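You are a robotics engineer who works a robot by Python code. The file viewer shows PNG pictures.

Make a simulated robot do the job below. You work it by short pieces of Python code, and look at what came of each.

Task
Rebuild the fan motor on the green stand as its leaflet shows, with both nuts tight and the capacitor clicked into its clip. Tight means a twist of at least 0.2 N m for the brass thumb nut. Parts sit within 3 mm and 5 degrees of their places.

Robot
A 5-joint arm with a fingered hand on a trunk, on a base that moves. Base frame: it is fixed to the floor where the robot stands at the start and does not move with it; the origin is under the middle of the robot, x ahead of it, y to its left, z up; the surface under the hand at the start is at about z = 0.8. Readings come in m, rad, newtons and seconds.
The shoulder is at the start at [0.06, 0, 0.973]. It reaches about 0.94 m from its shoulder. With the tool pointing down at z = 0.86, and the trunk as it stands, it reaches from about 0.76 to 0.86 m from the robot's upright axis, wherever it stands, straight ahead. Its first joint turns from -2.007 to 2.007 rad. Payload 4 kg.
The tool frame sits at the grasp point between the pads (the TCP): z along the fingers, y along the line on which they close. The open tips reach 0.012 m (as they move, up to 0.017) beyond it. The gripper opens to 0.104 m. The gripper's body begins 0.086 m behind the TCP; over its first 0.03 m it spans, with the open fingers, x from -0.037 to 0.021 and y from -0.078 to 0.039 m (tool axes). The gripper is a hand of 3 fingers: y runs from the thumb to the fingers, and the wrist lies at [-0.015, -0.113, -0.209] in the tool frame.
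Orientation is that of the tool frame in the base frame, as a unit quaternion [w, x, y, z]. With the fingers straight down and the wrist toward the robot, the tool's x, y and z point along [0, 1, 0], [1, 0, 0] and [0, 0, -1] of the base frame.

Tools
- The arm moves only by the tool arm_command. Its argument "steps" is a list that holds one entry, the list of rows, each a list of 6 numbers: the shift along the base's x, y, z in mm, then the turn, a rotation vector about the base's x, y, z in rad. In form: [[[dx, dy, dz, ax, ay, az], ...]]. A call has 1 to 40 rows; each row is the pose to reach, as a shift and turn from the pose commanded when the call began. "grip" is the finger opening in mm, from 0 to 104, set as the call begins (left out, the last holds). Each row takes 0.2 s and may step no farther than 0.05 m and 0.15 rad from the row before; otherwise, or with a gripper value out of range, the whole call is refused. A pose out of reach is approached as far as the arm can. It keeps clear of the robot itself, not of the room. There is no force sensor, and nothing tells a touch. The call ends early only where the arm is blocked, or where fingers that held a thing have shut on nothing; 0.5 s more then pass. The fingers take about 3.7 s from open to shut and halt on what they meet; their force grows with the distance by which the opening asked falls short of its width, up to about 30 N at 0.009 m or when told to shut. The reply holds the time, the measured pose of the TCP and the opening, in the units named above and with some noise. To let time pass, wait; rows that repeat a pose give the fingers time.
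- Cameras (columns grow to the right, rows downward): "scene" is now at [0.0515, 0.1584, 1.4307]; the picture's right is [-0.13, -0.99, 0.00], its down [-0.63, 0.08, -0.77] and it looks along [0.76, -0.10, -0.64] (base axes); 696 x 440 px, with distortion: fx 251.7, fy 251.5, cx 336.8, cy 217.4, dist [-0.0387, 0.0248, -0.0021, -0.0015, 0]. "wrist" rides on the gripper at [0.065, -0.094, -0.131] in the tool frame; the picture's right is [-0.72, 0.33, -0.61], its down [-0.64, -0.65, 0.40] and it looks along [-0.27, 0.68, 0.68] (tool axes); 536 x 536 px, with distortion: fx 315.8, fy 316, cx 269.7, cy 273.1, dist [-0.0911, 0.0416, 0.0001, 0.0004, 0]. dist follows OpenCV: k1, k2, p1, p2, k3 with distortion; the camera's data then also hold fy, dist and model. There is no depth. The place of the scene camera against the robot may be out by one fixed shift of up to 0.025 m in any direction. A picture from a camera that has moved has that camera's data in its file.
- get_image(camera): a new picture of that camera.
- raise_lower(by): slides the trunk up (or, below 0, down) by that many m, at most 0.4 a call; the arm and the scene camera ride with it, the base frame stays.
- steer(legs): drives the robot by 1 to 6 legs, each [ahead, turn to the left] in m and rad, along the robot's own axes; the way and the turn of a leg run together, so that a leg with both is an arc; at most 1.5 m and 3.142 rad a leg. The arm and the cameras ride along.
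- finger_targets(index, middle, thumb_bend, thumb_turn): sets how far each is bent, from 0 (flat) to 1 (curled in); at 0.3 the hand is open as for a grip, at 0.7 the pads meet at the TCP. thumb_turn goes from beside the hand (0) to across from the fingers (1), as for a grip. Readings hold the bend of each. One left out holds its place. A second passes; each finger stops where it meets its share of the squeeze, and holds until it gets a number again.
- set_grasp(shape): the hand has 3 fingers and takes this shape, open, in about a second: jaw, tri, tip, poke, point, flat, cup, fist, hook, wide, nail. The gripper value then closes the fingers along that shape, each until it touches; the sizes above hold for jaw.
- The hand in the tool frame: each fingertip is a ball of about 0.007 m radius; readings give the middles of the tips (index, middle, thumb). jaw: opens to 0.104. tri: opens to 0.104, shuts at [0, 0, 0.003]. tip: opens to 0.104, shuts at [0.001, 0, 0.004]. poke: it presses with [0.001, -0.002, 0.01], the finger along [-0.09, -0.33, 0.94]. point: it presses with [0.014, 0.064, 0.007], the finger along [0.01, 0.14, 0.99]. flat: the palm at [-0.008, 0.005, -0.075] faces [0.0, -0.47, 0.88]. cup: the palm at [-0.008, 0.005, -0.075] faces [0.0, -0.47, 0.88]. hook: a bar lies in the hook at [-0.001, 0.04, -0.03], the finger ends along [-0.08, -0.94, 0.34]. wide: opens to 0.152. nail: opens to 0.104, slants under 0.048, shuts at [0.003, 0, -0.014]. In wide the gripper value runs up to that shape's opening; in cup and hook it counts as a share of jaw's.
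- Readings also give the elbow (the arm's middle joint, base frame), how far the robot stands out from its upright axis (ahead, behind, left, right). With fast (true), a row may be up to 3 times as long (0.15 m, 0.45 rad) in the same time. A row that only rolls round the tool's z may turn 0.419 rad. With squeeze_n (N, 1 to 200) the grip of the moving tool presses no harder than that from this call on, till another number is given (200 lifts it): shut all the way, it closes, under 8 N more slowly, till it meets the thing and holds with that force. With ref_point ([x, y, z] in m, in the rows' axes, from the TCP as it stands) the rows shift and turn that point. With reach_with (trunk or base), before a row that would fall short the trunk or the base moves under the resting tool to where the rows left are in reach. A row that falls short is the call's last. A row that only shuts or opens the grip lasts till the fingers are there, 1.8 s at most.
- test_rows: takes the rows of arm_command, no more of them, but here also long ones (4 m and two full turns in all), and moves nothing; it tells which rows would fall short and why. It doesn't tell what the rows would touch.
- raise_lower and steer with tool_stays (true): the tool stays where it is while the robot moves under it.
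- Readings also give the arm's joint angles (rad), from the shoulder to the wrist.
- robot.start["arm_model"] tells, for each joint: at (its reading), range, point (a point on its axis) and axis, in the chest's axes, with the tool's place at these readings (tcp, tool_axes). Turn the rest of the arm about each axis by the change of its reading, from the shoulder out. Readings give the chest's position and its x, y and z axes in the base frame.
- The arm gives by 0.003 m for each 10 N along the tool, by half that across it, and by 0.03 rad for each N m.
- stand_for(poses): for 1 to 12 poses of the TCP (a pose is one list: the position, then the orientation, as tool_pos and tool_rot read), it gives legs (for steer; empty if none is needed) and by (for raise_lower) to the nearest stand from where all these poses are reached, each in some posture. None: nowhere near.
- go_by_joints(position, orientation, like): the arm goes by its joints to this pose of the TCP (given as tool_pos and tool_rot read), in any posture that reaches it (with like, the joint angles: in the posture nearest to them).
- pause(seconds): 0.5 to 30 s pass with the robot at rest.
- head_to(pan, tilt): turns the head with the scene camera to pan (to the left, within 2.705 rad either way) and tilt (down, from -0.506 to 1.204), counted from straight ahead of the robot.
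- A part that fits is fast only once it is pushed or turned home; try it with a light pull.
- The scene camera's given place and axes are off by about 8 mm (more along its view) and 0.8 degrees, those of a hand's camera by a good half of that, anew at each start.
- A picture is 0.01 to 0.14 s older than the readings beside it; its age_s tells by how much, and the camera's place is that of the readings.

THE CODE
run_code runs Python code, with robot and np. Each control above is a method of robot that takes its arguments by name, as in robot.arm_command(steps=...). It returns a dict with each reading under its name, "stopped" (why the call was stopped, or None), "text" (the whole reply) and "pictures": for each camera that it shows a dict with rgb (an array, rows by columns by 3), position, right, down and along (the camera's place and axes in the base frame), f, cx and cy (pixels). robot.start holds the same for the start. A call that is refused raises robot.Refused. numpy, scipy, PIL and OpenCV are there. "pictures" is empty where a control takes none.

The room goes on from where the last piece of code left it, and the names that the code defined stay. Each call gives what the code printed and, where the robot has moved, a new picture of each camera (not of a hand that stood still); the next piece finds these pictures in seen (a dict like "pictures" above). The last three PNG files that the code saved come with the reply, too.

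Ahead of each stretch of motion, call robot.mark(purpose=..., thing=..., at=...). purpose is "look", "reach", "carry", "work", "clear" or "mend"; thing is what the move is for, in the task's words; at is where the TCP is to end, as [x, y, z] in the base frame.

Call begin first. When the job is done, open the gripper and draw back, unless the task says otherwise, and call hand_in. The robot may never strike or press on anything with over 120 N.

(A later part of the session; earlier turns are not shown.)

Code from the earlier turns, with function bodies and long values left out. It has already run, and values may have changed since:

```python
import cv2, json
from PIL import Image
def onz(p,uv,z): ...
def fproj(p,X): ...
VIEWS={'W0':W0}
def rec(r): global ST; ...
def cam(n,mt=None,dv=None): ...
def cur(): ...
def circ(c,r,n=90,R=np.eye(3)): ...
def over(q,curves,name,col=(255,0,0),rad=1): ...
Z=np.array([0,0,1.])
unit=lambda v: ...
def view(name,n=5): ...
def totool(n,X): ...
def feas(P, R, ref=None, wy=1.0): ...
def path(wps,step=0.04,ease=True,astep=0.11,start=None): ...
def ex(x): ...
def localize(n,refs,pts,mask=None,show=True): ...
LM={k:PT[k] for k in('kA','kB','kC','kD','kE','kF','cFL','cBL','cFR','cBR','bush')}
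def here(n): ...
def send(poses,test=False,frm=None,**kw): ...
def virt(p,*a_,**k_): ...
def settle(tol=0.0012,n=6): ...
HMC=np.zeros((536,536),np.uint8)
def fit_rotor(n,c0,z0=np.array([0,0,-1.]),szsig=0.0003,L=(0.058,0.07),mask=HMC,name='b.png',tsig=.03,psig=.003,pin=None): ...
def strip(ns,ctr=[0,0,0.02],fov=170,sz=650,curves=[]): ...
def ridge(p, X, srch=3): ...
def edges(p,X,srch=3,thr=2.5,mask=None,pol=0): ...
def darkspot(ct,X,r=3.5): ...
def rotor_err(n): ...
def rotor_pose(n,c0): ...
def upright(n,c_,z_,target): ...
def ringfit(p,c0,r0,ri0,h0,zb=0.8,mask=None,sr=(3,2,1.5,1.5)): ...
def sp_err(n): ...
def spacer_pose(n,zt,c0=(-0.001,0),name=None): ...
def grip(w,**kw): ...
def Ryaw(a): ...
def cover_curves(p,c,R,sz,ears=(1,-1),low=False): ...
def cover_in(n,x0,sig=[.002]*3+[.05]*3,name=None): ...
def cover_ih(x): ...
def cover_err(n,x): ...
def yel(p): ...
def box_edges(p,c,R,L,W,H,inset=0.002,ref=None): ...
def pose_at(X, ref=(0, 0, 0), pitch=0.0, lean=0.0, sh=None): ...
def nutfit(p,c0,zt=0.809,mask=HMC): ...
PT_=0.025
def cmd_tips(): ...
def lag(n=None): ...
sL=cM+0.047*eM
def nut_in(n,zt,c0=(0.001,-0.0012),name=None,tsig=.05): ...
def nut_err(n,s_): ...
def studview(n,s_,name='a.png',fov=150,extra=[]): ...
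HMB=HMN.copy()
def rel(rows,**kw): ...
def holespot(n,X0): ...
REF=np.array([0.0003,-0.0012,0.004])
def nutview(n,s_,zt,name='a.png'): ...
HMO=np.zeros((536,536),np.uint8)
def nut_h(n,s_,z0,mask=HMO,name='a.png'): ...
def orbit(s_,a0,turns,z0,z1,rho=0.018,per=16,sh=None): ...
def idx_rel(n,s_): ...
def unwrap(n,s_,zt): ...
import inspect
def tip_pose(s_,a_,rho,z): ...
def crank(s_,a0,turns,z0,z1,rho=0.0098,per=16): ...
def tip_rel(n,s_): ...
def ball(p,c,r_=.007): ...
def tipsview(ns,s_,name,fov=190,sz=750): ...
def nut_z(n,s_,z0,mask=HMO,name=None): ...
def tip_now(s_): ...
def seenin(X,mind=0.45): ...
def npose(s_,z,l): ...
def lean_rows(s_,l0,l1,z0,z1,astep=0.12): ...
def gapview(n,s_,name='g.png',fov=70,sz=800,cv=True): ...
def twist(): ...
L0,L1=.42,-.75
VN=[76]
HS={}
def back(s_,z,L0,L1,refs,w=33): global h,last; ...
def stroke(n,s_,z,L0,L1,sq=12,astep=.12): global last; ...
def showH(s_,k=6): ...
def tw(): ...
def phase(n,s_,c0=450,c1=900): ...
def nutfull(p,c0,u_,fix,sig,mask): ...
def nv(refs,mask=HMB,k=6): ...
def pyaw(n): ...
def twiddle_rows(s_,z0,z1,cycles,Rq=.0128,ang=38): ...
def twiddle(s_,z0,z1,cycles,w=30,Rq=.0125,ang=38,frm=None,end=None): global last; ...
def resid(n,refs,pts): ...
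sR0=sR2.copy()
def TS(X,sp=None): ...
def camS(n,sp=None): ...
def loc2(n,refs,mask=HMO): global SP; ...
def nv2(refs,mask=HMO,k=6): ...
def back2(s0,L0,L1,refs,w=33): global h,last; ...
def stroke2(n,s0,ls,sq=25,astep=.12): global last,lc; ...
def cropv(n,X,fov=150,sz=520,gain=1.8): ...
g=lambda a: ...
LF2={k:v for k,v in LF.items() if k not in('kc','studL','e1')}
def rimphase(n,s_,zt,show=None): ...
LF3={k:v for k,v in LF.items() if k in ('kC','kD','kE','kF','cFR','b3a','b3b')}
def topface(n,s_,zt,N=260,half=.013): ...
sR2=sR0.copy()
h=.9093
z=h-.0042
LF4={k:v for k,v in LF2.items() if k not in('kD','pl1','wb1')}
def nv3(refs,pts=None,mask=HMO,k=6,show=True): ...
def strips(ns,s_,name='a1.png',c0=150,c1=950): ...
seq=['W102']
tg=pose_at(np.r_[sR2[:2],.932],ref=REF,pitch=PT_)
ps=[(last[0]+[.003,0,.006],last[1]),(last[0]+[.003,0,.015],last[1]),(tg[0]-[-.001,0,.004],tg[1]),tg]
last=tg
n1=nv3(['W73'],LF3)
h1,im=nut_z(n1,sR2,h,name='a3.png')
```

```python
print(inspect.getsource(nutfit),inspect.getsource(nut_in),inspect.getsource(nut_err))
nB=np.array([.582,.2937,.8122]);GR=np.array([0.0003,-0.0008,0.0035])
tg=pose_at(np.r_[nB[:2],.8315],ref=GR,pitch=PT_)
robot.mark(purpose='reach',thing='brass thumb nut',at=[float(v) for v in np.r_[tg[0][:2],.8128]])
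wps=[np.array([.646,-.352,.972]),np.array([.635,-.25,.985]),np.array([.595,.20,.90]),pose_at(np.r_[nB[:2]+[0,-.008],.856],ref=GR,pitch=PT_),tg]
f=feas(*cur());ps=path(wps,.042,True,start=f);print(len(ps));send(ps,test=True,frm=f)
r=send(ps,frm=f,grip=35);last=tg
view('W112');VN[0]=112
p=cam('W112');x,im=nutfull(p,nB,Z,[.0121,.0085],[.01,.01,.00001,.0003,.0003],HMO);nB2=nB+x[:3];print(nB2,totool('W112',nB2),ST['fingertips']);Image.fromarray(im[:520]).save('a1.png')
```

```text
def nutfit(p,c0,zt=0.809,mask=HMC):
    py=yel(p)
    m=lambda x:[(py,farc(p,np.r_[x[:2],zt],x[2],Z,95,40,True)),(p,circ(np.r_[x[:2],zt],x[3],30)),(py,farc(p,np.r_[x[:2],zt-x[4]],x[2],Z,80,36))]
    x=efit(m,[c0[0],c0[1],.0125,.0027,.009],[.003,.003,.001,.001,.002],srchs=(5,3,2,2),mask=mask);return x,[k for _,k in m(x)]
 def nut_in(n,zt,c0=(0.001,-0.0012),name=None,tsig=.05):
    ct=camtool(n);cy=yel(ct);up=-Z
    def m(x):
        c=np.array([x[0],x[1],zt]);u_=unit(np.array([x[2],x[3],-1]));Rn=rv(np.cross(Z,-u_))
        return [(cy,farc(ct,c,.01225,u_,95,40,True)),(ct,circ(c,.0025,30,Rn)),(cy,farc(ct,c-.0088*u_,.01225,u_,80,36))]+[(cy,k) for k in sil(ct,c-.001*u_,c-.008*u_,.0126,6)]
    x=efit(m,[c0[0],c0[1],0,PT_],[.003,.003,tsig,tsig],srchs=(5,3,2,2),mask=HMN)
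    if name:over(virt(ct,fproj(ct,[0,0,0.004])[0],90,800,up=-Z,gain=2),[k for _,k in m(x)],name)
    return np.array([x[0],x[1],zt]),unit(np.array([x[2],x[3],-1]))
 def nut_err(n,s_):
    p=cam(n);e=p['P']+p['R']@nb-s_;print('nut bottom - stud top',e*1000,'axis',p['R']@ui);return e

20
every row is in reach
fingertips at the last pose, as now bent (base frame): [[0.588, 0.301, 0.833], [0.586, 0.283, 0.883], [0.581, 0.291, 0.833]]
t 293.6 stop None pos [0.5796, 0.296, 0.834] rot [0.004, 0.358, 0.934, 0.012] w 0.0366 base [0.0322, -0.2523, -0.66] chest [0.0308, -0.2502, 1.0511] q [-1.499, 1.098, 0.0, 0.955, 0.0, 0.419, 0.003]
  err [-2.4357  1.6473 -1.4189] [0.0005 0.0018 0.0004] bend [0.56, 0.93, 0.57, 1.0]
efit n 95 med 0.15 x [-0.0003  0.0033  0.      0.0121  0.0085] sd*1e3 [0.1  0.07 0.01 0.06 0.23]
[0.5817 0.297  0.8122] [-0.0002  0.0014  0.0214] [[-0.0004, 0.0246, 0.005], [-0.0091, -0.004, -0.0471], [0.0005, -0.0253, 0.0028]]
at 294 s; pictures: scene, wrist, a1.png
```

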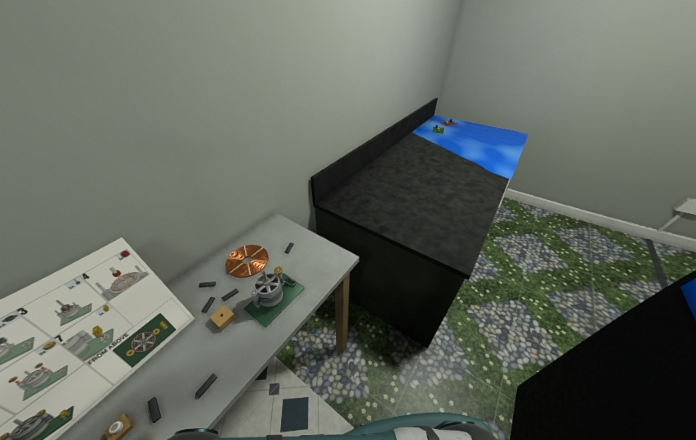

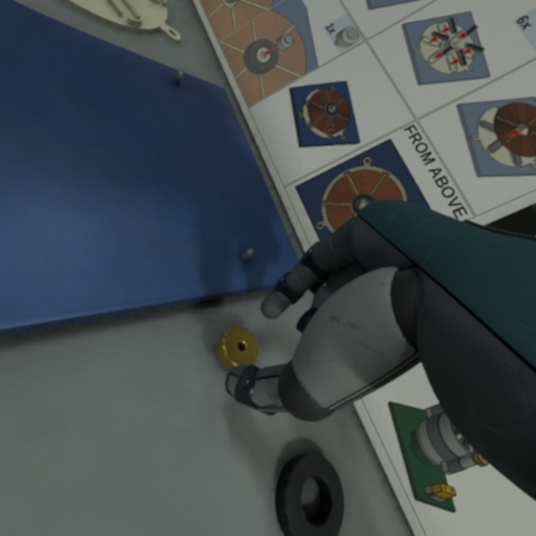

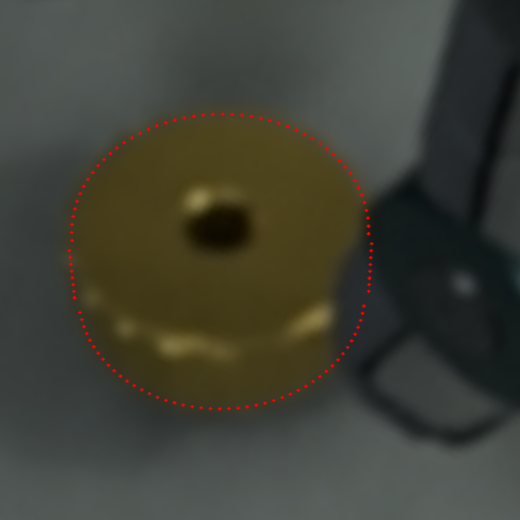

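```python
f=feas(*here('W112'));tg=pose_at(np.r_[nB2[:2],.8086],ref=GR,pitch=PT_)
ps=path([pose_at(np.r_[nB2[:2],.822],ref=GR,pitch=PT_),tg],.009,True,start=f)
r=send(ps,frm=f);last=tg
grip(0,squeeze_n=8);settle();view('W113')
ci,ui=nut_in('W113',ST['tool_pos'][2]-.8122,name='a1.png');print(ci,ui,cur()[0])
```

```text
t 295.1 stop None pos [0.5834, 0.2956, 0.8138] rot [0.004, 0.359, 0.933, 0.012] w 0.0366 base [0.0322, -0.2523, -0.66] chest [0.0308, -0.2502, 1.0511] q [-1.497, 1.14, 0.0, 0.932, 0.0, 0.396, 0.002]
  err [ 1.4096 -1.3001  1.7092] [ 0.0023 -0.0005 -0.0042] bend [0.56, 0.93, 0.57, 1.0]
t 296.8 stop None pos [0.5835, 0.2956, 0.8137] rot [0.004, 0.359, 0.933, 0.012] w 0.0224 base [0.0322, -0.2523, -0.66] chest [0.0309, -0.2501, 1.0511] q [-1.497, 1.14, 0.0, 0.932, 0.0, 0.396, 0.002]
   [[0.0013, 0.0177, 0.0048], [-0.0084, -0.0033, -0.0519], [0.0003, -0.0174, 0.0023]] [0.62, 0.96, 0.63, 1.0]
settled t 297.3 0.0216 [[0.0005, 0.0184, 0.0037], [-0.0089, -0.004, -0.0559], [-0.0001, -0.0162, 0.0035]] [0.61, 0.99, 0.63, 1.0]
efit n 71 med 0.23 x [0.0011 0.0013 0.0027 0.0351] sd*1e3 [ 0.09  0.09 17.49 24.72]
[0.0011 0.0013 0.0016] [ 0.0027  0.0351 -0.9994] [0.5838 0.2961 0.8138]
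at 297 s; pictures: scene, wrist, a1.png
```

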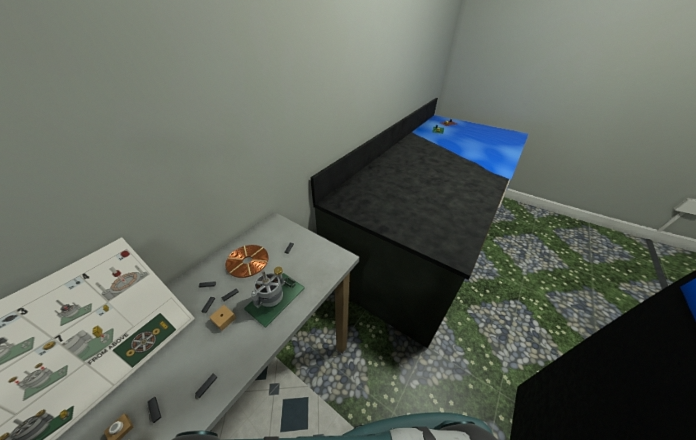

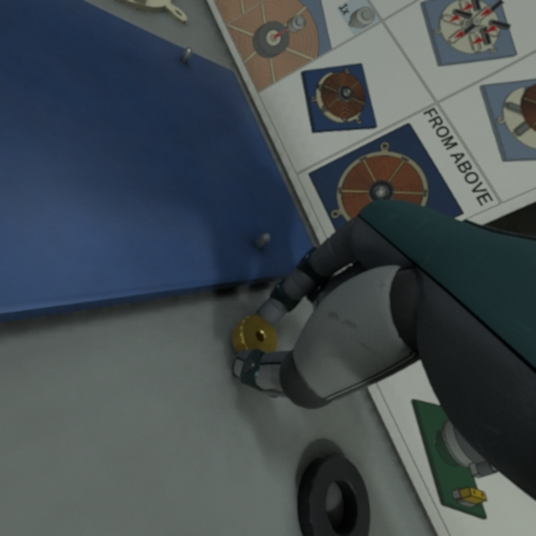

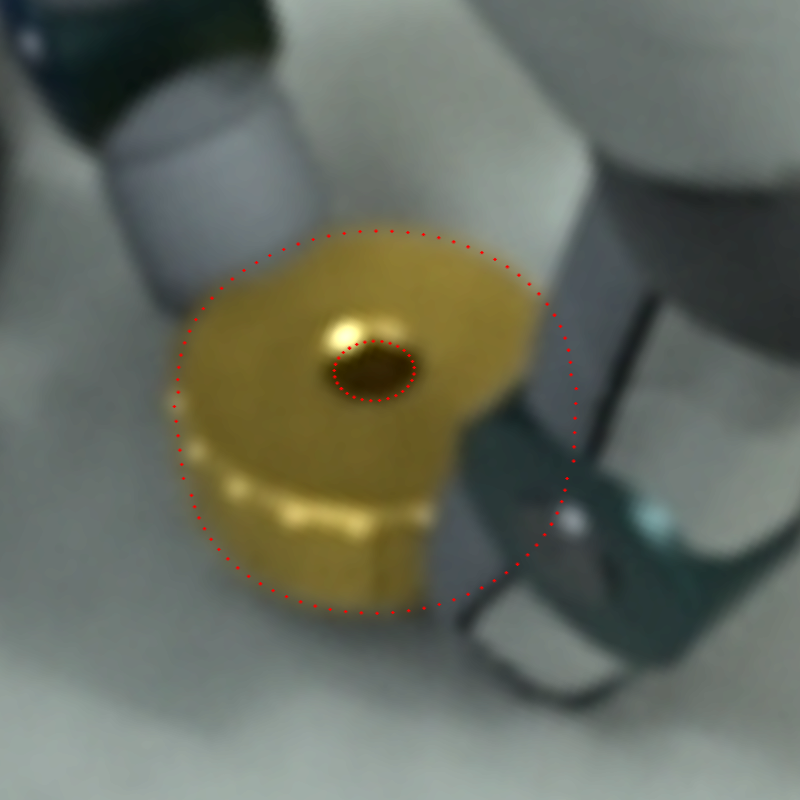

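```python
robot.mark(purpose='carry',thing='brass thumb nut',at=[float(sL[0]),float(sL[1]),.914])
rel([[0,0,5],[0,0,13],[0,0,21]]);view('W114')
ci,ui=nut_in('W114',.0016,name='a1.png');print(ci,ui,ST['fingertips'])
# check the left stud's top against all good views
for n in ['W62','W72_1','W75','W76','W84','W94','W111']:
    print(n,np.round(fproj(cam(n),sL)[0],1))
ims=[]
for n in ['W62','W72_1','W84','W76','W94','W111']:
    p=cam(n);a=virt(p,fproj(p,sL-[0,0,.004])[0],40,400,gain=2);ims.append(over(a,[circ(sL,.0018,10),circ(sL-[0,0,.0102],.0024,14)],None))
Image.fromarray(np.vstack([np.hstack(ims[:3]),np.hstack(ims[3:])])).save('a2.png')
```

```text
t 298.3 stop None pos [0.584, 0.2958, 0.833] rot [0.004, 0.359, 0.933, 0.012] w 0.0216 base [0.0322, -0.2523, -0.66] chest [0.0308, -0.2502, 1.0511] q [-1.497, 1.105, 0.0, 0.941, 0.0, 0.424, 0.002]
efit n 71 med 0.27 x [ 0.0008  0.0014 -0.0458 -0.0606] sd*1e3 [ 0.09  0.1  12.93 27.7 ]
[0.0008 0.0014 0.0016] [-0.0457 -0.0604 -0.9971] [[0.0005, 0.0184, 0.0037], [-0.0096, -0.0018, -0.0589], [-0.0001, -0.0162, 0.0035]]
W62 [ 98.3 247.8]
W72_1 [109.5 211.4]
W75 [198.7 166.6]
W76 [ 85.9 470.9]
W84 [200.5 167.5]
W94 [ 61.6 409.1]
W111 [ 67.7 291.8]
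at 298 s; pictures: scene, wrist, a1.png, a2.png
```

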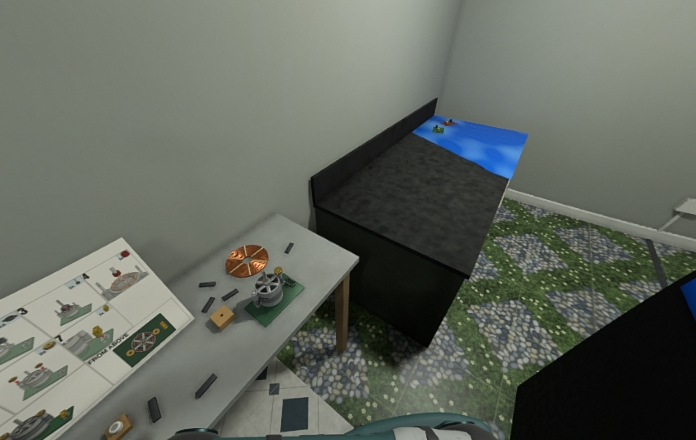

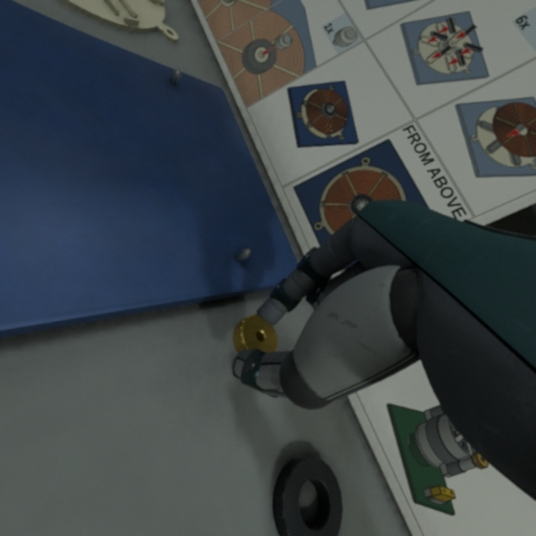

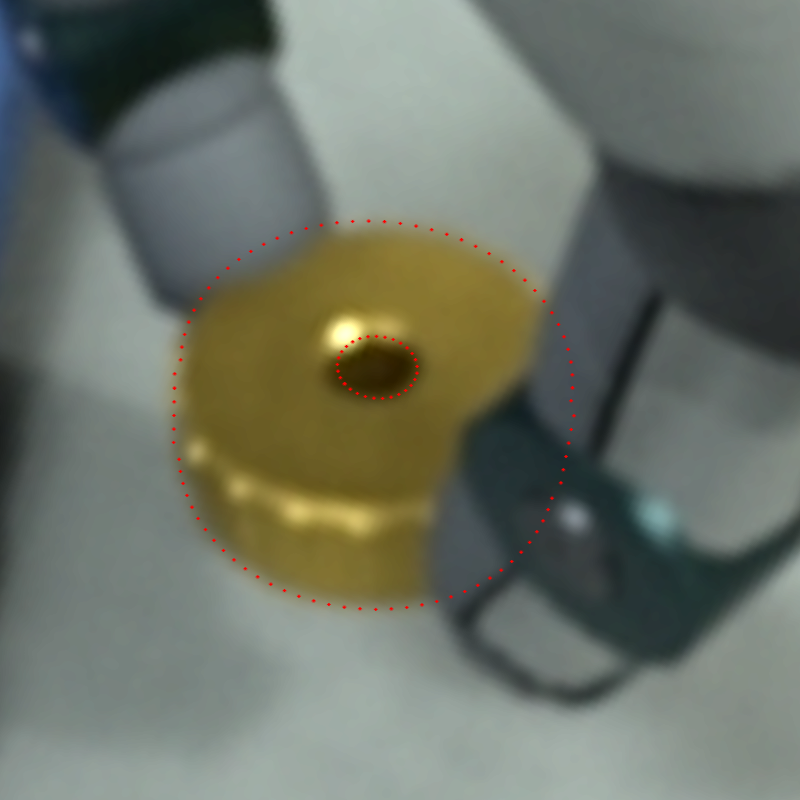

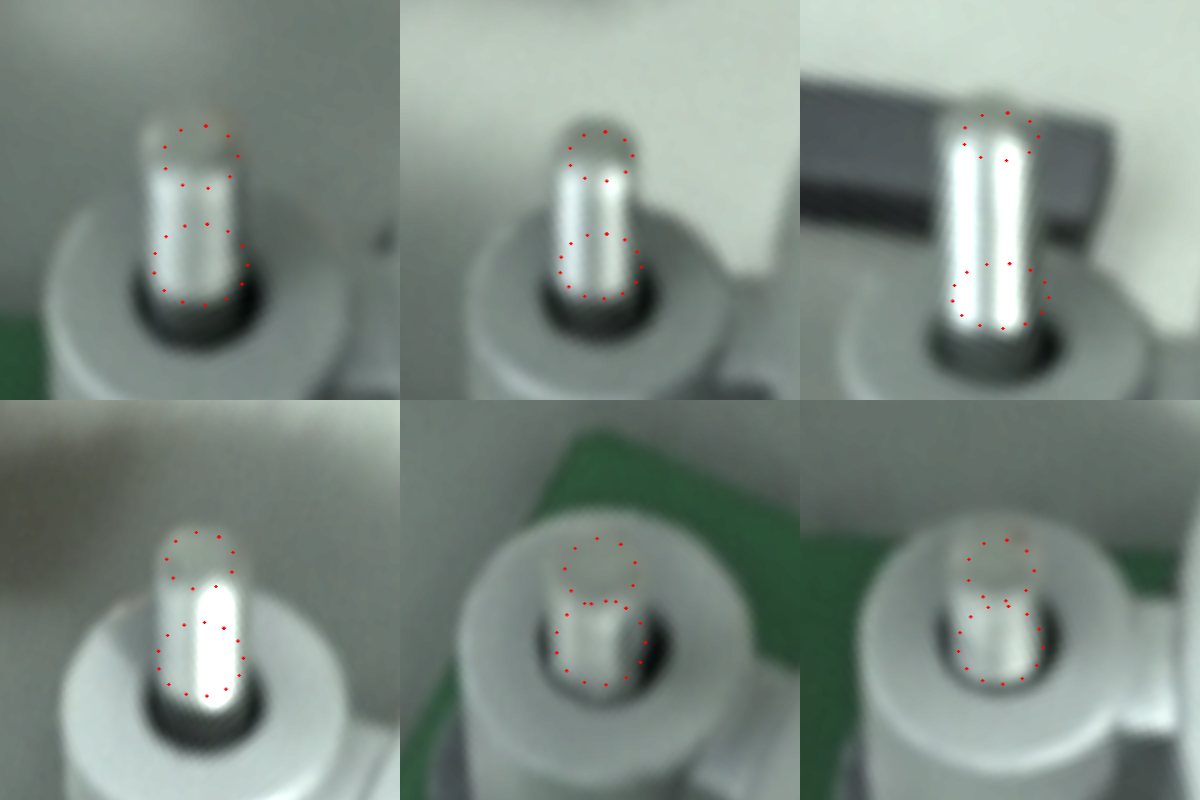

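```python
ci=np.array([.0011,.0013,.0015]);ui=unit(np.array([0,.025,-1]));nb=ci-.013*ui
sL2=sL+[.0002,.0005,.0004]
tg=pose_at(sL2+[0,0,.012],ref=nb,pitch=PT_)
wps=[np.array([.586,.28,.868]),np.array([.60,.12,.92]),np.array([.63,-.22,.955]),tg]
f=feas(*cur());ps=path(wps,.04,True,start=f);print(len(ps))
r=send(ps,frm=f);last=tg
view('W115');VN[0]=115
print([ (n,np.round(cam(n)['P'],3).tolist()) for n in VIEWS if n[1:].isdigit() and np.linalg.norm(cam(n)['P']-tg[0])<.09][:30])
print({k:np.round(v,3).tolist() for k,v in LM.items()})
studview('W115',sL2,'a1.png');
```

```text
17
t 302.7 stop None pos [0.6345, -0.2664, 0.9398] rot [0.011, 0.701, 0.713, 0.008] w 0.0216 base [0.0322, -0.2523, -0.66] chest [0.0308, -0.2503, 1.0511] q [-0.674, 0.347, 0.0, 1.963, 0.0, 0.161, -0.003]
  err [1.4253 0.39   2.1369] [-0.0027 -0.0004  0.0051] bend [0.61, 1.0, 0.63, 1.0]
[('W12', [0.641, -0.31, 0.948]), ('W13', [0.64, -0.309, 0.933]), ('W14', [0.64, -0.31, 0.921]), ('W15', [0.641, -0.309, 0.869]), ('W16', [0.642, -0.309, 0.939]), ('W17', [0.68, -0.202, 0.926]), ('W28', [0.641, -0.31, 0.961]), ('W29', [0.64, -0.311, 0.955]), ('W30', [0.641, -0.312, 0.936]), ('W31', [0.64, -0.312, 0.924]), ('W32', [0.641, -0.311, 0.975]), ('W37', [0.643, -0.311, 0.969]), ('W38', [0.641, -0.312, 0.949]), ('W39', [0.642, -0.312, 0.894]), ('W40', [0.643, -0.313, 0.972]), ('W45', [0.643, -0.31, 0.962]), ('W46', [0.641, -0.309, 0.946]), ('W47', [0.641, -0.309, 0.93]), ('W48', [0.64, -0.309, 0.919]), ('W49', [0.641, -0.309, 0.889]), ('W50', [0.64, -0.309, 0.974]), ('W115', [0.634, -0.265, 0.939])]
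{'kA': [0.916, -0.371, 0.807], 'kB': [0.856, -0.418, 0.807], 'kC': [0.786, -0.389, 0.806], 'kD': [0.775, -0.313, 0.807], 'kE': [0.835, -0.267, 0.806], 'kF': [0.905, -0.295, 0.806], 'cFL': [0.582, -0.247, 0.805], 'cFR': [0.605, -0.414, 0.805], 'cBR': [0.703, -0.4, 0.805], 'kc': [0.846, -0.342, 0.806], 'b2b': [0.831, -0.211, 0.806], 'b3a': [0.757, -0.203, 0.806], 'b3b': [0.753, -0.252, 0.806], 'blk': [0.662, -0.153, 0.828], 'b4b': [0.783, -0.182, 0.806], 'blk2': [0.669, -0.201, 0.828]}
at 303 s; pictures: scene, wrist, a1.png
```

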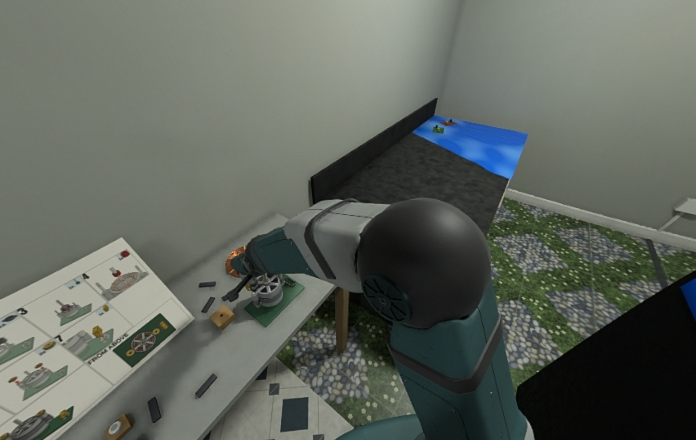

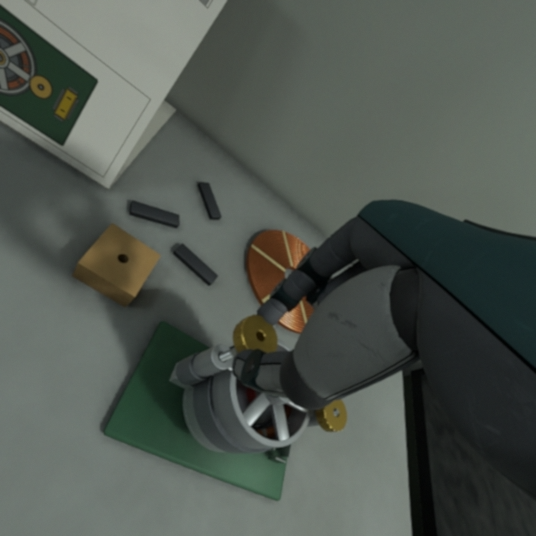

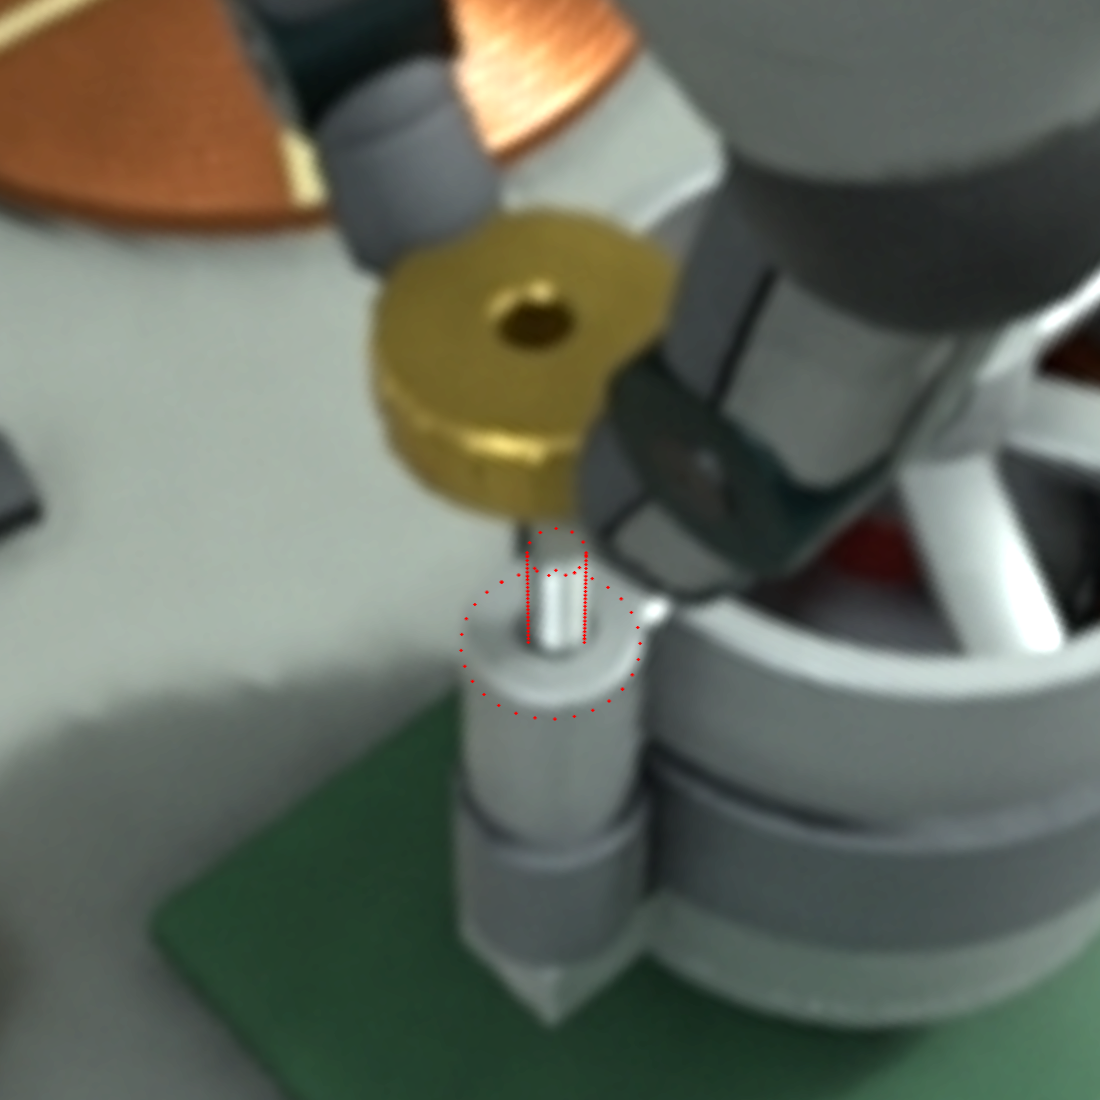

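```python
LML={k:v for k,v in LM.items() if k in('kD','kE','kF','cFL','cFR','b2b','b3a','b3b','blk','b4b','blk2')}
localize('W115',['W45','W50','W44','W4','W46','W57','W62'],LML,mask=HMB)
resid('W115',['W50','W45'],LML)
nut_err('W115',sL2);lag('W115')
p=cam('W115');a=virt(p,fproj(p,sL2)[0],90,900,gain=1.8);cw=p['P']+p['R']@ci
over(a,[circ(sL2,.002,12),circ(sL2-[0,0,.0106],.0024,14),circ(cw,.0121),circ(cw,.0026,12),circ(cw-.0086*Z,.0121)],'a1.png');
```

```text
W115 dv [ 0.89 -0.69 -0.81  1.27 -1.38  0.63] 9 pts, med 0.19 bad ['blk2']
W115 {'kE': [-0.1, 0.2], 'kF': [0.0, -0.3], 'cFL': [-0.1, 0.1], 'cFR': [0.0, -0.2], 'b2b': [-0.4, 0.2], 'b3a': [0.0, -0.2], 'b3b': [-0.1, -0.0], 'b4b': [0.1, -0.2], 'blk2': [-0.2, 0.7]}
nut bottom - stud top [ 2.3309 -0.3137 13.3287] axis [-0.0018  0.0014  1.    ]
actual - commanded (mm) [[1.9, 1.2, -0.1], [1.6, 0.0, -0.4], [1.4, 0.4, -1.0]]
at 303 s; pictures: scene, wrist, a1.png
```

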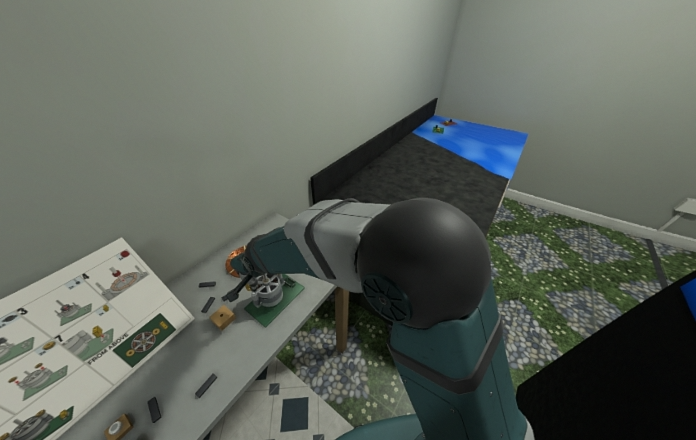

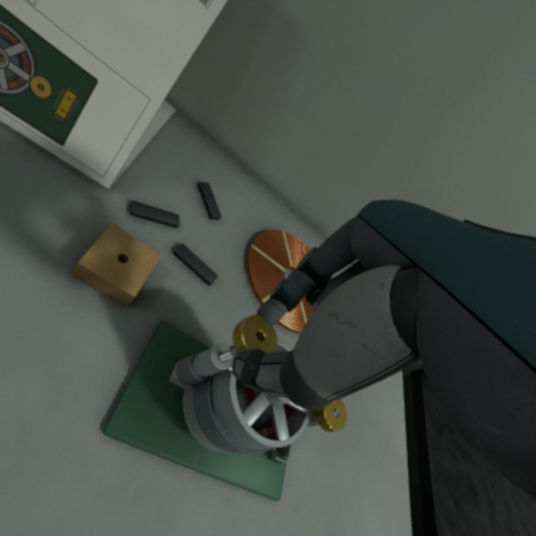

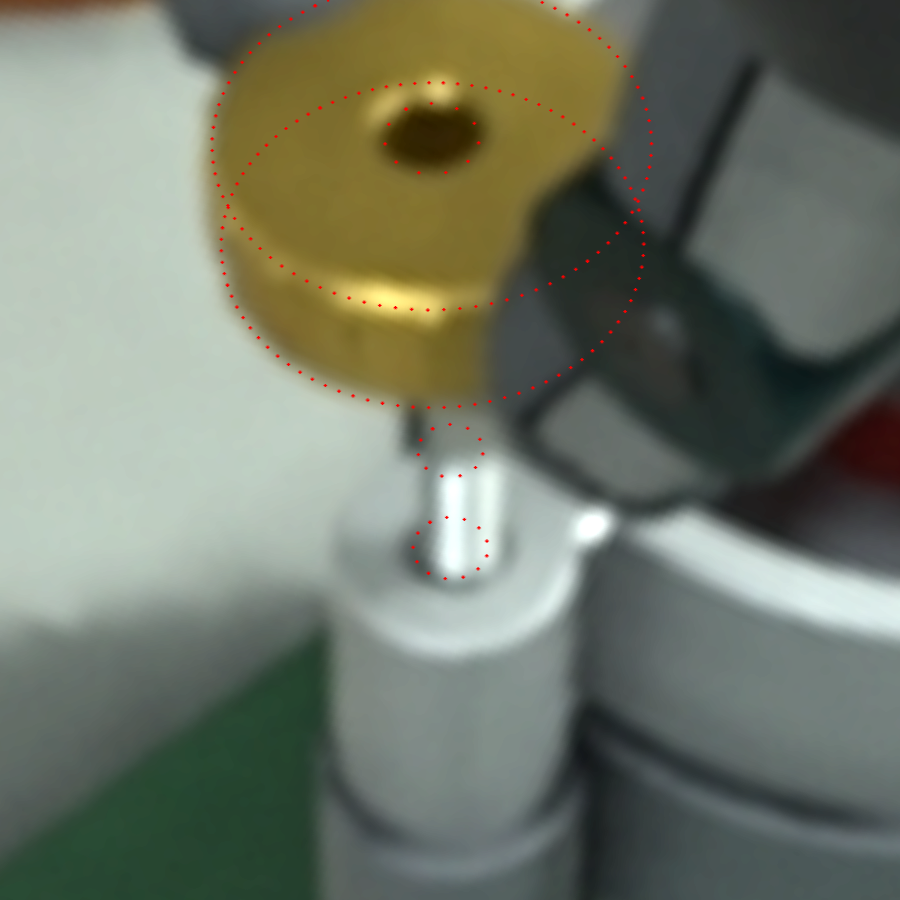

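```python
sL2=sL+[-.0001,-.0001,.0006]
p=cam('W115');LL={k:v for k,v in LML.items() if k not in('kD','blk')}
for k,(u,zz) in dict(wh=((123,258),.828),w1=((113,226),.828),w2=((128,304),.802),b1=((131,207),.806),b2=((203,184),.806),pl=((161,323),.805),e1=((172,379),.825),lf=((110,187),.803)).items():LL[k]=onz(p,np.array(u,float),zz).ravel()
e=nut_err('W115',sL2)*1000;d=np.r_[-e[:2],2.5-e[2]]
rel([d*[.6,.6,.35],d*[1,1,.75],d])
n1=nv3(['W115'],LL,HMB);e=nut_err(n1,sL2)*1000;lag(n1)
def nbview(n):
    p=cam(n);a=virt(p,fproj(p,sL2)[0],90,900,gain=1.8);cw=p['P']+p['R']@ci
    over(a,[circ(sL2,.002,12),circ(sL2-[0,0,.0108],.0024,14),circ(cw,.0121),circ(cw,.0026,12),circ(cw-.0086*Z,.0121)],'a1.png')
nbview(n1)
```

```text
nut bottom - stud top [ 2.6309  0.2863 13.1287] axis [-0.0018  0.0014  1.    ]
t 303.8 stop None pos [0.6322, -0.2671, 0.927] rot [0.011, 0.701, 0.713, 0.008] w 0.0216 base [0.0322, -0.2523, -0.66] chest [0.0307, -0.2503, 1.0511] q [-0.67, 0.36, 0.0, 1.984, 0.0, 0.127, -0.007]
W116 dv [ 0.55 -0.63  0.37  1.29 -1.25  0.17] 17 pts, med 0.15 bad ['e1']
nut bottom - stud top [-0.5119 -1.146   2.0531] axis [-0.0017  0.0031  1.    ]
actual - commanded (mm) [[1.4, -0.0, -0.5], [1.1, -1.1, -0.9], [0.8, -0.6, -1.5]]
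at 304 s; pictures: scene, wrist, a1.png
```

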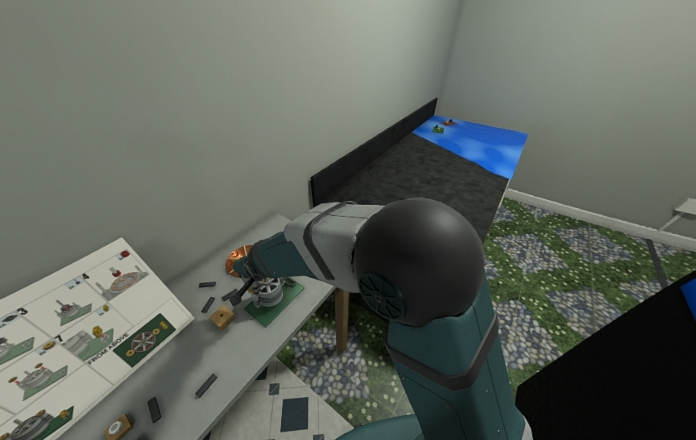

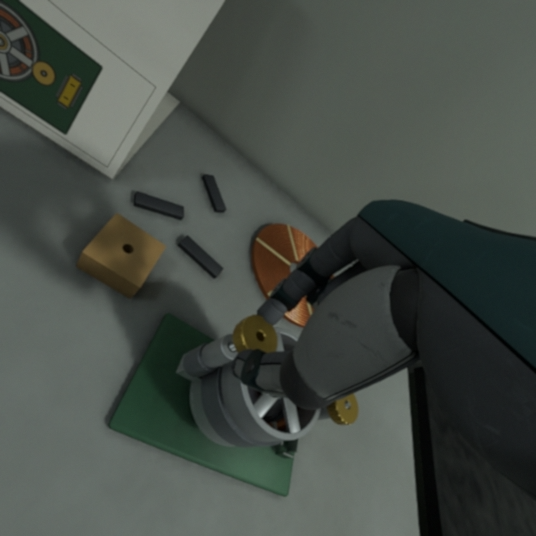

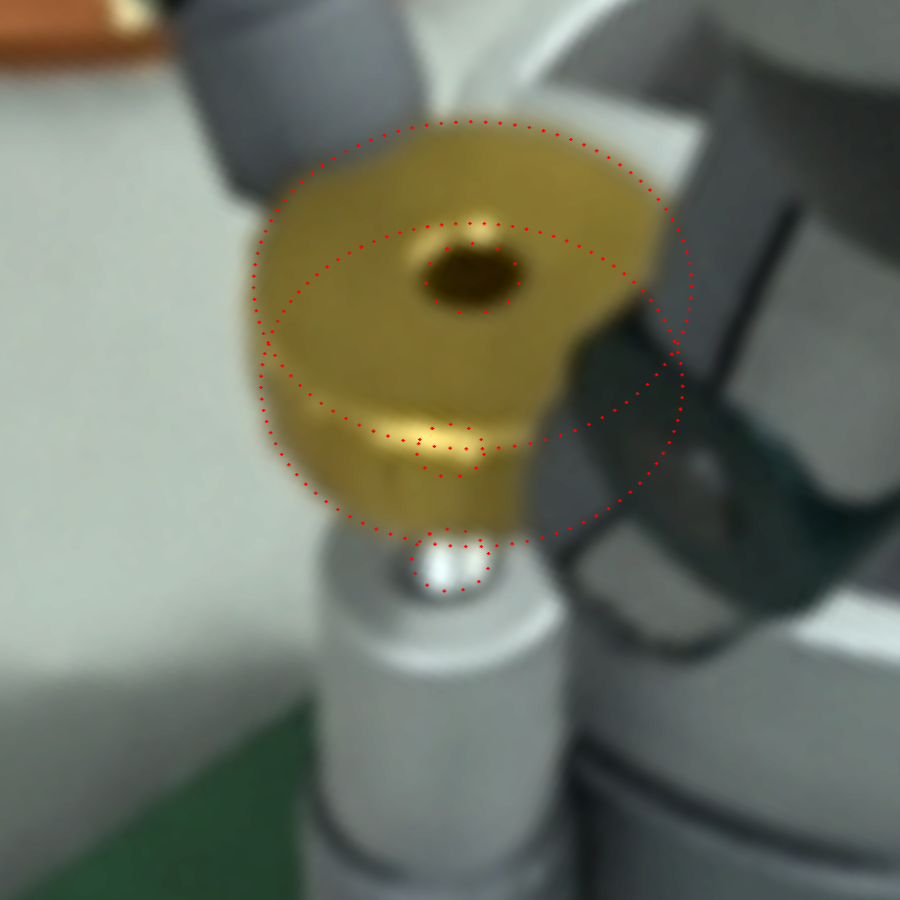

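```python
rel([[.5,1.2,-.5],[.5,1.2,-2],[.5,1.2,-3.5],[.5,1.2,-5]])
n1=nv3(['W115','W116'],LL,HMB);e=nut_err(n1,sL2)*1000;lag(n1);nbview(n1);print(ST['fingertips'])
```

```text
t 304.8 stop None pos [0.6324, -0.266, 0.924] rot [0.01, 0.701, 0.713, 0.009] w 0.0216 base [0.0322, -0.2523, -0.66] chest [0.0308, -0.2503, 1.0511] q [-0.674, 0.37, 0.0, 1.984, 0.0, 0.117, -0.003]
W117 dv [ 0.85 -0.48 -0.85  0.11 -0.61  0.64] 17 pts, med 0.06 bad []
nut bottom - stud top [ 0.2737  0.696  -2.7832] axis [-0.001   0.0017  1.    ]
actual - commanded (mm) [[1.6, 0.6, -0.4], [1.3, -0.5, -0.7], [1.0, 0.1, -1.3]]
[[0.0005, 0.0184, 0.0037], [-0.0096, -0.0018, -0.0589], [-0.0001, -0.0162, 0.0035]]
at 305 s; pictures: scene, wrist, a1.png
```

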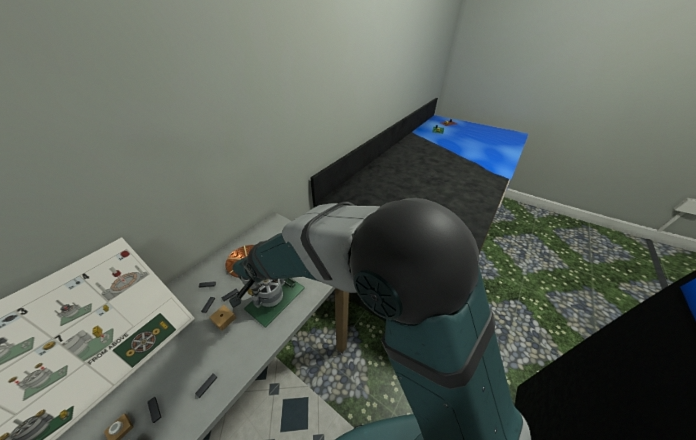

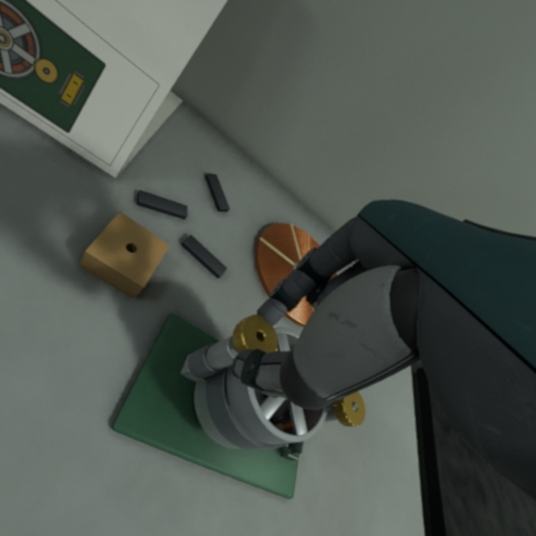

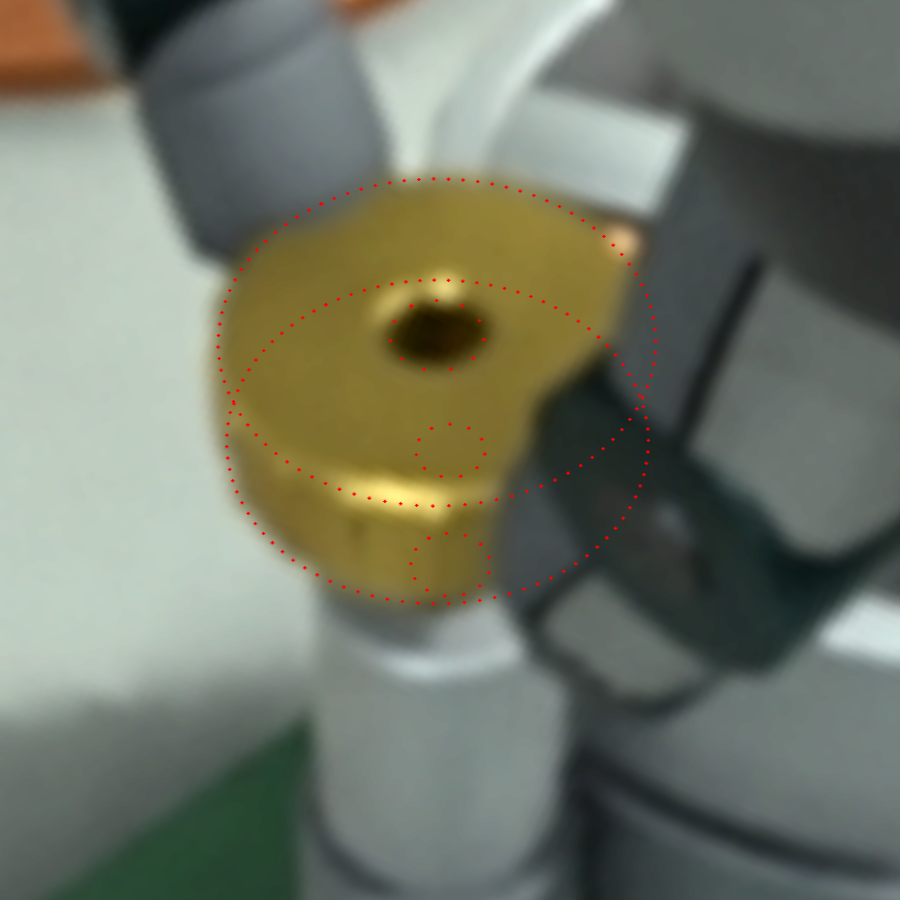

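```python
rel([[-.2,-.5,-1.5],[-.2,-.5,-3.5],[-.2,-.5,-5.5],[-.2,-.5,-7.3],[-.2,-.5,-8.5]])
n1=nv3(['W115','W117'],LL,HMB);e=nut_err(n1,sL2)*1000;lag(n1);nbview(n1);print(ST['fingertips'])
```

```text
t 306.1 stop None pos [0.6325, -0.2669, 0.9135] rot [0.011, 0.701, 0.713, 0.008] w 0.0214 base [0.0322, -0.2523, -0.66] chest [0.0306, -0.2503, 1.0511] q [-0.674, 0.386, 0.0, 1.99, 0.0, 0.093, -0.005]
W118 dv [ 0.62 -0.43  0.22  1.39 -0.16 -0.77] 17 pts, med 0.06 bad []
nut bottom - stud top [  0.139    0.2125 -11.2106] axis [-0.0021  0.0021  1.    ]
actual - commanded (mm) [[1.6, 0.7, -0.2], [1.3, -0.4, -0.7], [1.1, -0.0, -1.1]]
[[0.0005, 0.0184, 0.0037], [-0.0096, -0.0018, -0.0589], [-0.0001, -0.0162, 0.0035]]
at 306 s; pictures: scene, wrist, a1.png
```

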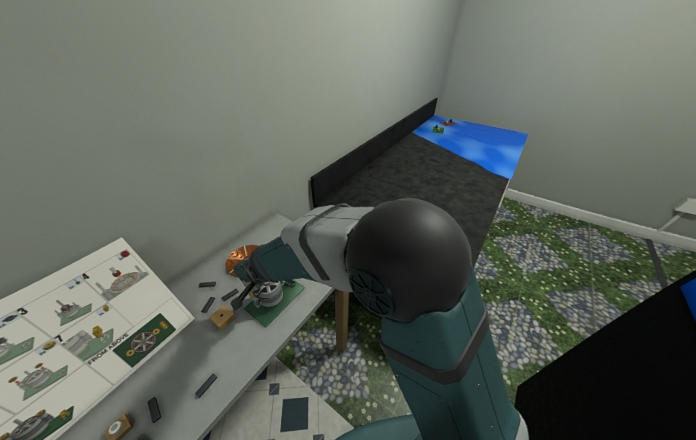

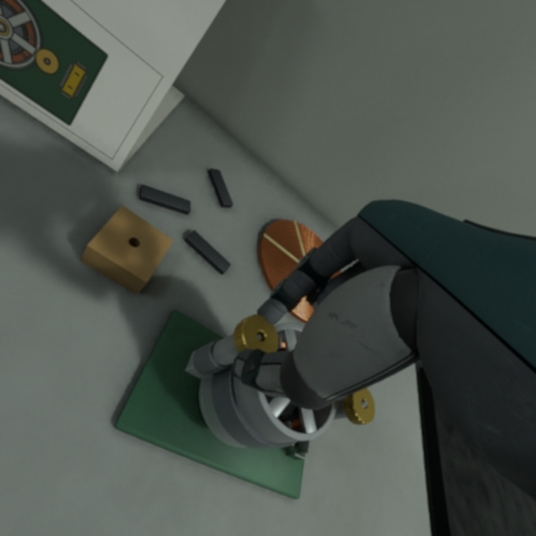

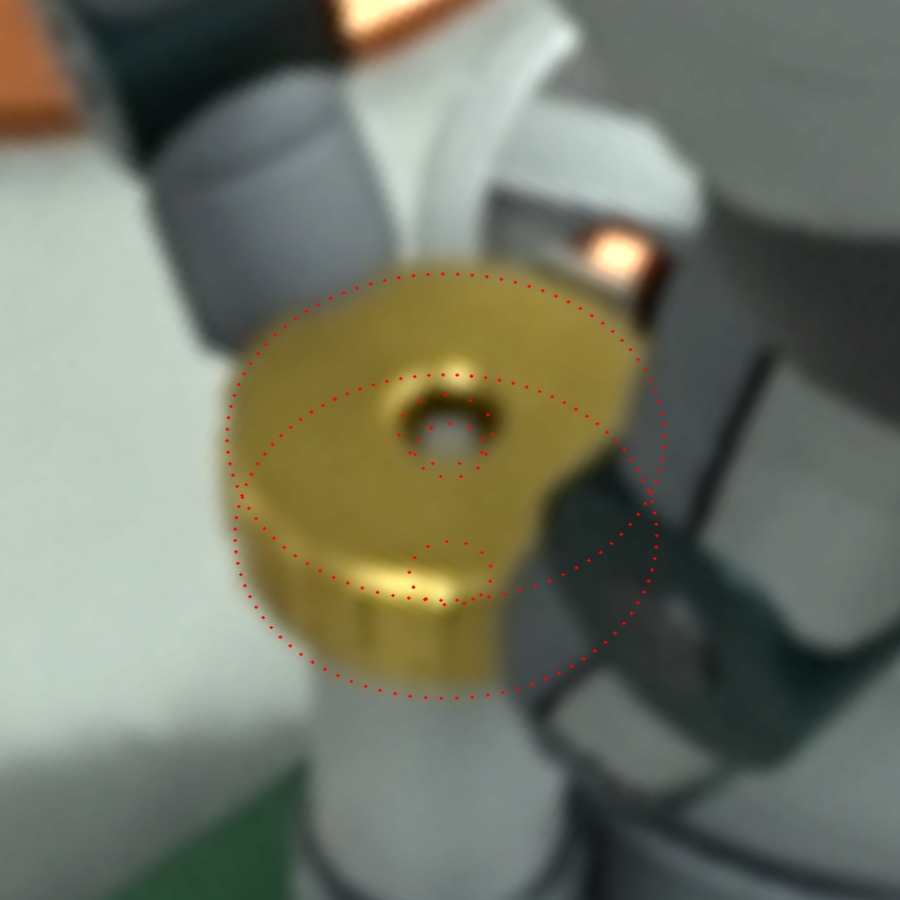

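```python
f=feas(*here(n1));h=.9131
ps=[pose_at(np.r_[sL2[:2],.9126-.0008*k],ref=ci,pitch=PT_,lean=-.16*k) for k in (.3,.7,1)]
robot.mark(purpose='work',thing='brass thumb nut',at=[float(v) for v in ps[-1][0]])
send(ps,frm=f);last=ps[-1];twist()
grip(27,squeeze_n=18)
n0=nv3(['W115','W118'],LL,HMO);h,im0=nut_z(n0,sL2,h,mask=HMC);print(h)
ps=twiddle_rows(sL2,h-.0042,h-.0055,3);ps=[npose(sL2,h-.0036,-.08)]+ps
send(ps,frm=feas(*here(n0)));last=ps[-1];twist()
n1=nv3(['W115','W118'],LL,HMO);h,im=nut_z(n1,sL2,h-.0005,mask=HMC);print(h,totool(n1,np.r_[sL2[:2],h-.0045]))
Image.fromarray(np.hstack([im0,im])).save('a1.png')
```

```text
t 307.2 stop None pos [0.6325, -0.2672, 0.913] rot [-0.042, 0.774, 0.629, 0.069] w 0.0216 base [0.0323, -0.2523, -0.66] chest [0.0308, -0.2502, 1.0511] q [-0.656, 0.38, 0.0, 2.019, 0.0, 0.056, 0.258]
  err [-0.1681 -0.1057  0.2528] [ 0.0019  0.0009 -0.0021] bend [0.61, 1.0, 0.63, 1.0]
   pinch twist deg 1.0 gap 34.6 [0.0005, 0.0184, 0.0037] [-0.0001, -0.0162, 0.0035]
t 307.9 stop None pos [0.631, -0.267, 0.9134] rot [-0.042, 0.774, 0.627, 0.07] w 0.0245 base [0.0322, -0.2523, -0.66] chest [0.0308, -0.2503, 1.051] q [-0.656, 0.38, 0.0, 2.021, 0.0, 0.056, 0.258]
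   [[-0.0007, 0.0205, 0.0038], [-0.0096, -0.0018, -0.0589], [-0.0004, -0.0193, 0.0033]] [0.59, 1.0, 0.62, 1.0]
W119 dv [ 0.96 -0.43 -1.01 -0.38  0.3   0.45] 17 pts, med 0.14 bad ['w2']
efit n 26 med 0.36 x [-0.     -0.      0.9131] sd*1e3 [0.03 0.05 0.24]
0.9130978859963553
Traceback (most recent call last):
  File "code135", line 8, in <module>
    send(ps,frm=feas(*here(n0)));last=ps[-1];twist()
    ~~~~^^^^^^^^^^^^^^^^^^^^^^^^
  File "code32", line 41, in send
    r=rec(robot.arm_command(steps=[rows],**kw))
          ~~~~~~~~~~~~~~~~~^^^^^^^^^^^^^^^^^^^
Refused: row 2 steps farther than a row can; nothing moved
at 308 s; pictures: scene, wrist
```

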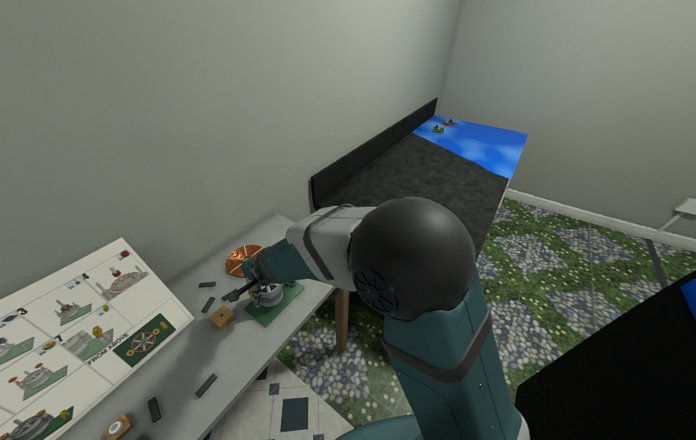

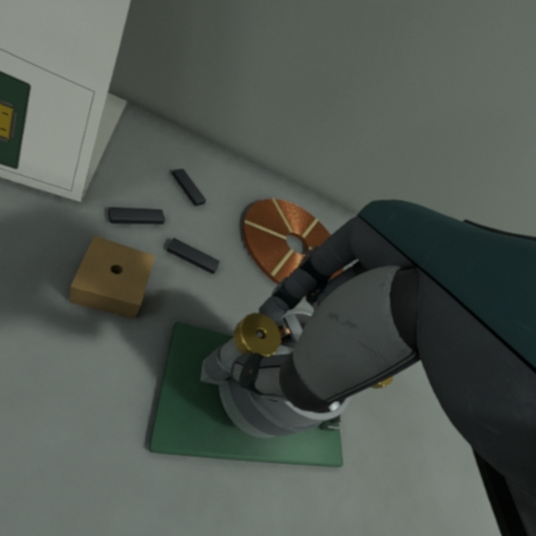

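```python
def tw_rows(s_,z0,z1,cycles,D,my=0.,Rq=.0128,ang=40,close=True):
    mid=np.array([.0003,my,.0038]);th=np.radians(np.linspace(ang,-ang,5));half=[(Rq*np.sin(th[0])+.0005,-.002)]+[(Rq*np.sin(a),-(D-Rq*np.cos(a))) for a in th]
    pts=(half+[(-x,-y) for x,y in half])*cycles+([(.0087,-.002)] if close else [])
    return [pose_at(np.r_[s_[:2],z0+(z1-z0)*i/len(pts)],ref=mid-[x,y,0],pitch=PT_) for i,(x,y) in enumerate(pts)]
ps=[pose_at(np.r_[sL2[:2],h-.0038],ref=[0,0,.0038],pitch=PT_,lean=l) for l in(-.11,-.05)]+tw_rows(sL2,h-.0042,h-.0053,3,.0205,.0003)
robot.mark(purpose='work',thing='brass thumb nut',at=[float(v) for v in ps[-1][0]])
send(ps,frm=feas(*here(n0)));last=ps[-1];twist()
n1=nv3(['W115','W118'],LL,HMO);h,im=nut_z(n1,sL2,h-.0005,mask=HMC);print(h,totool(n1,np.r_[sL2[:2],h-.0045]))
Image.fromarray(np.hstack([im0,im])).save('a1.png')
```

```text
t 316.3 stop None pos [0.6312, -0.2554, 0.9134] rot [0.008, 0.697, 0.717, 0.009] w 0.0252 base [0.0323, -0.2523, -0.658] chest [0.0309, -0.2502, 1.0511] q [-0.691, 0.386, 0.0, 1.993, 0.0, 0.091, 0.003]
  err [-0.3714  1.9977  1.723 ] [ 0.0016 -0.0002  0.0011] bend [0.59, 0.93, 0.61, 1.0]
   pinch twist deg -1.9 gap 39.1 [-0.0003, 0.02, 0.003] [0.001, -0.0191, 0.0038]
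W120 dv [ 0.51 -0.86 -0.82  1.12  0.59  0.06] 16 pts, med 0.12 bad ['e1']
efit n 0 med 0.0 x [0.     0.     0.9126] sd*1e3 [0.03 0.03 5.  ]
0.9125978859963554 [-0.0095  0.0021  0.0044]
at 316 s; pictures: scene, wrist, a1.png
```

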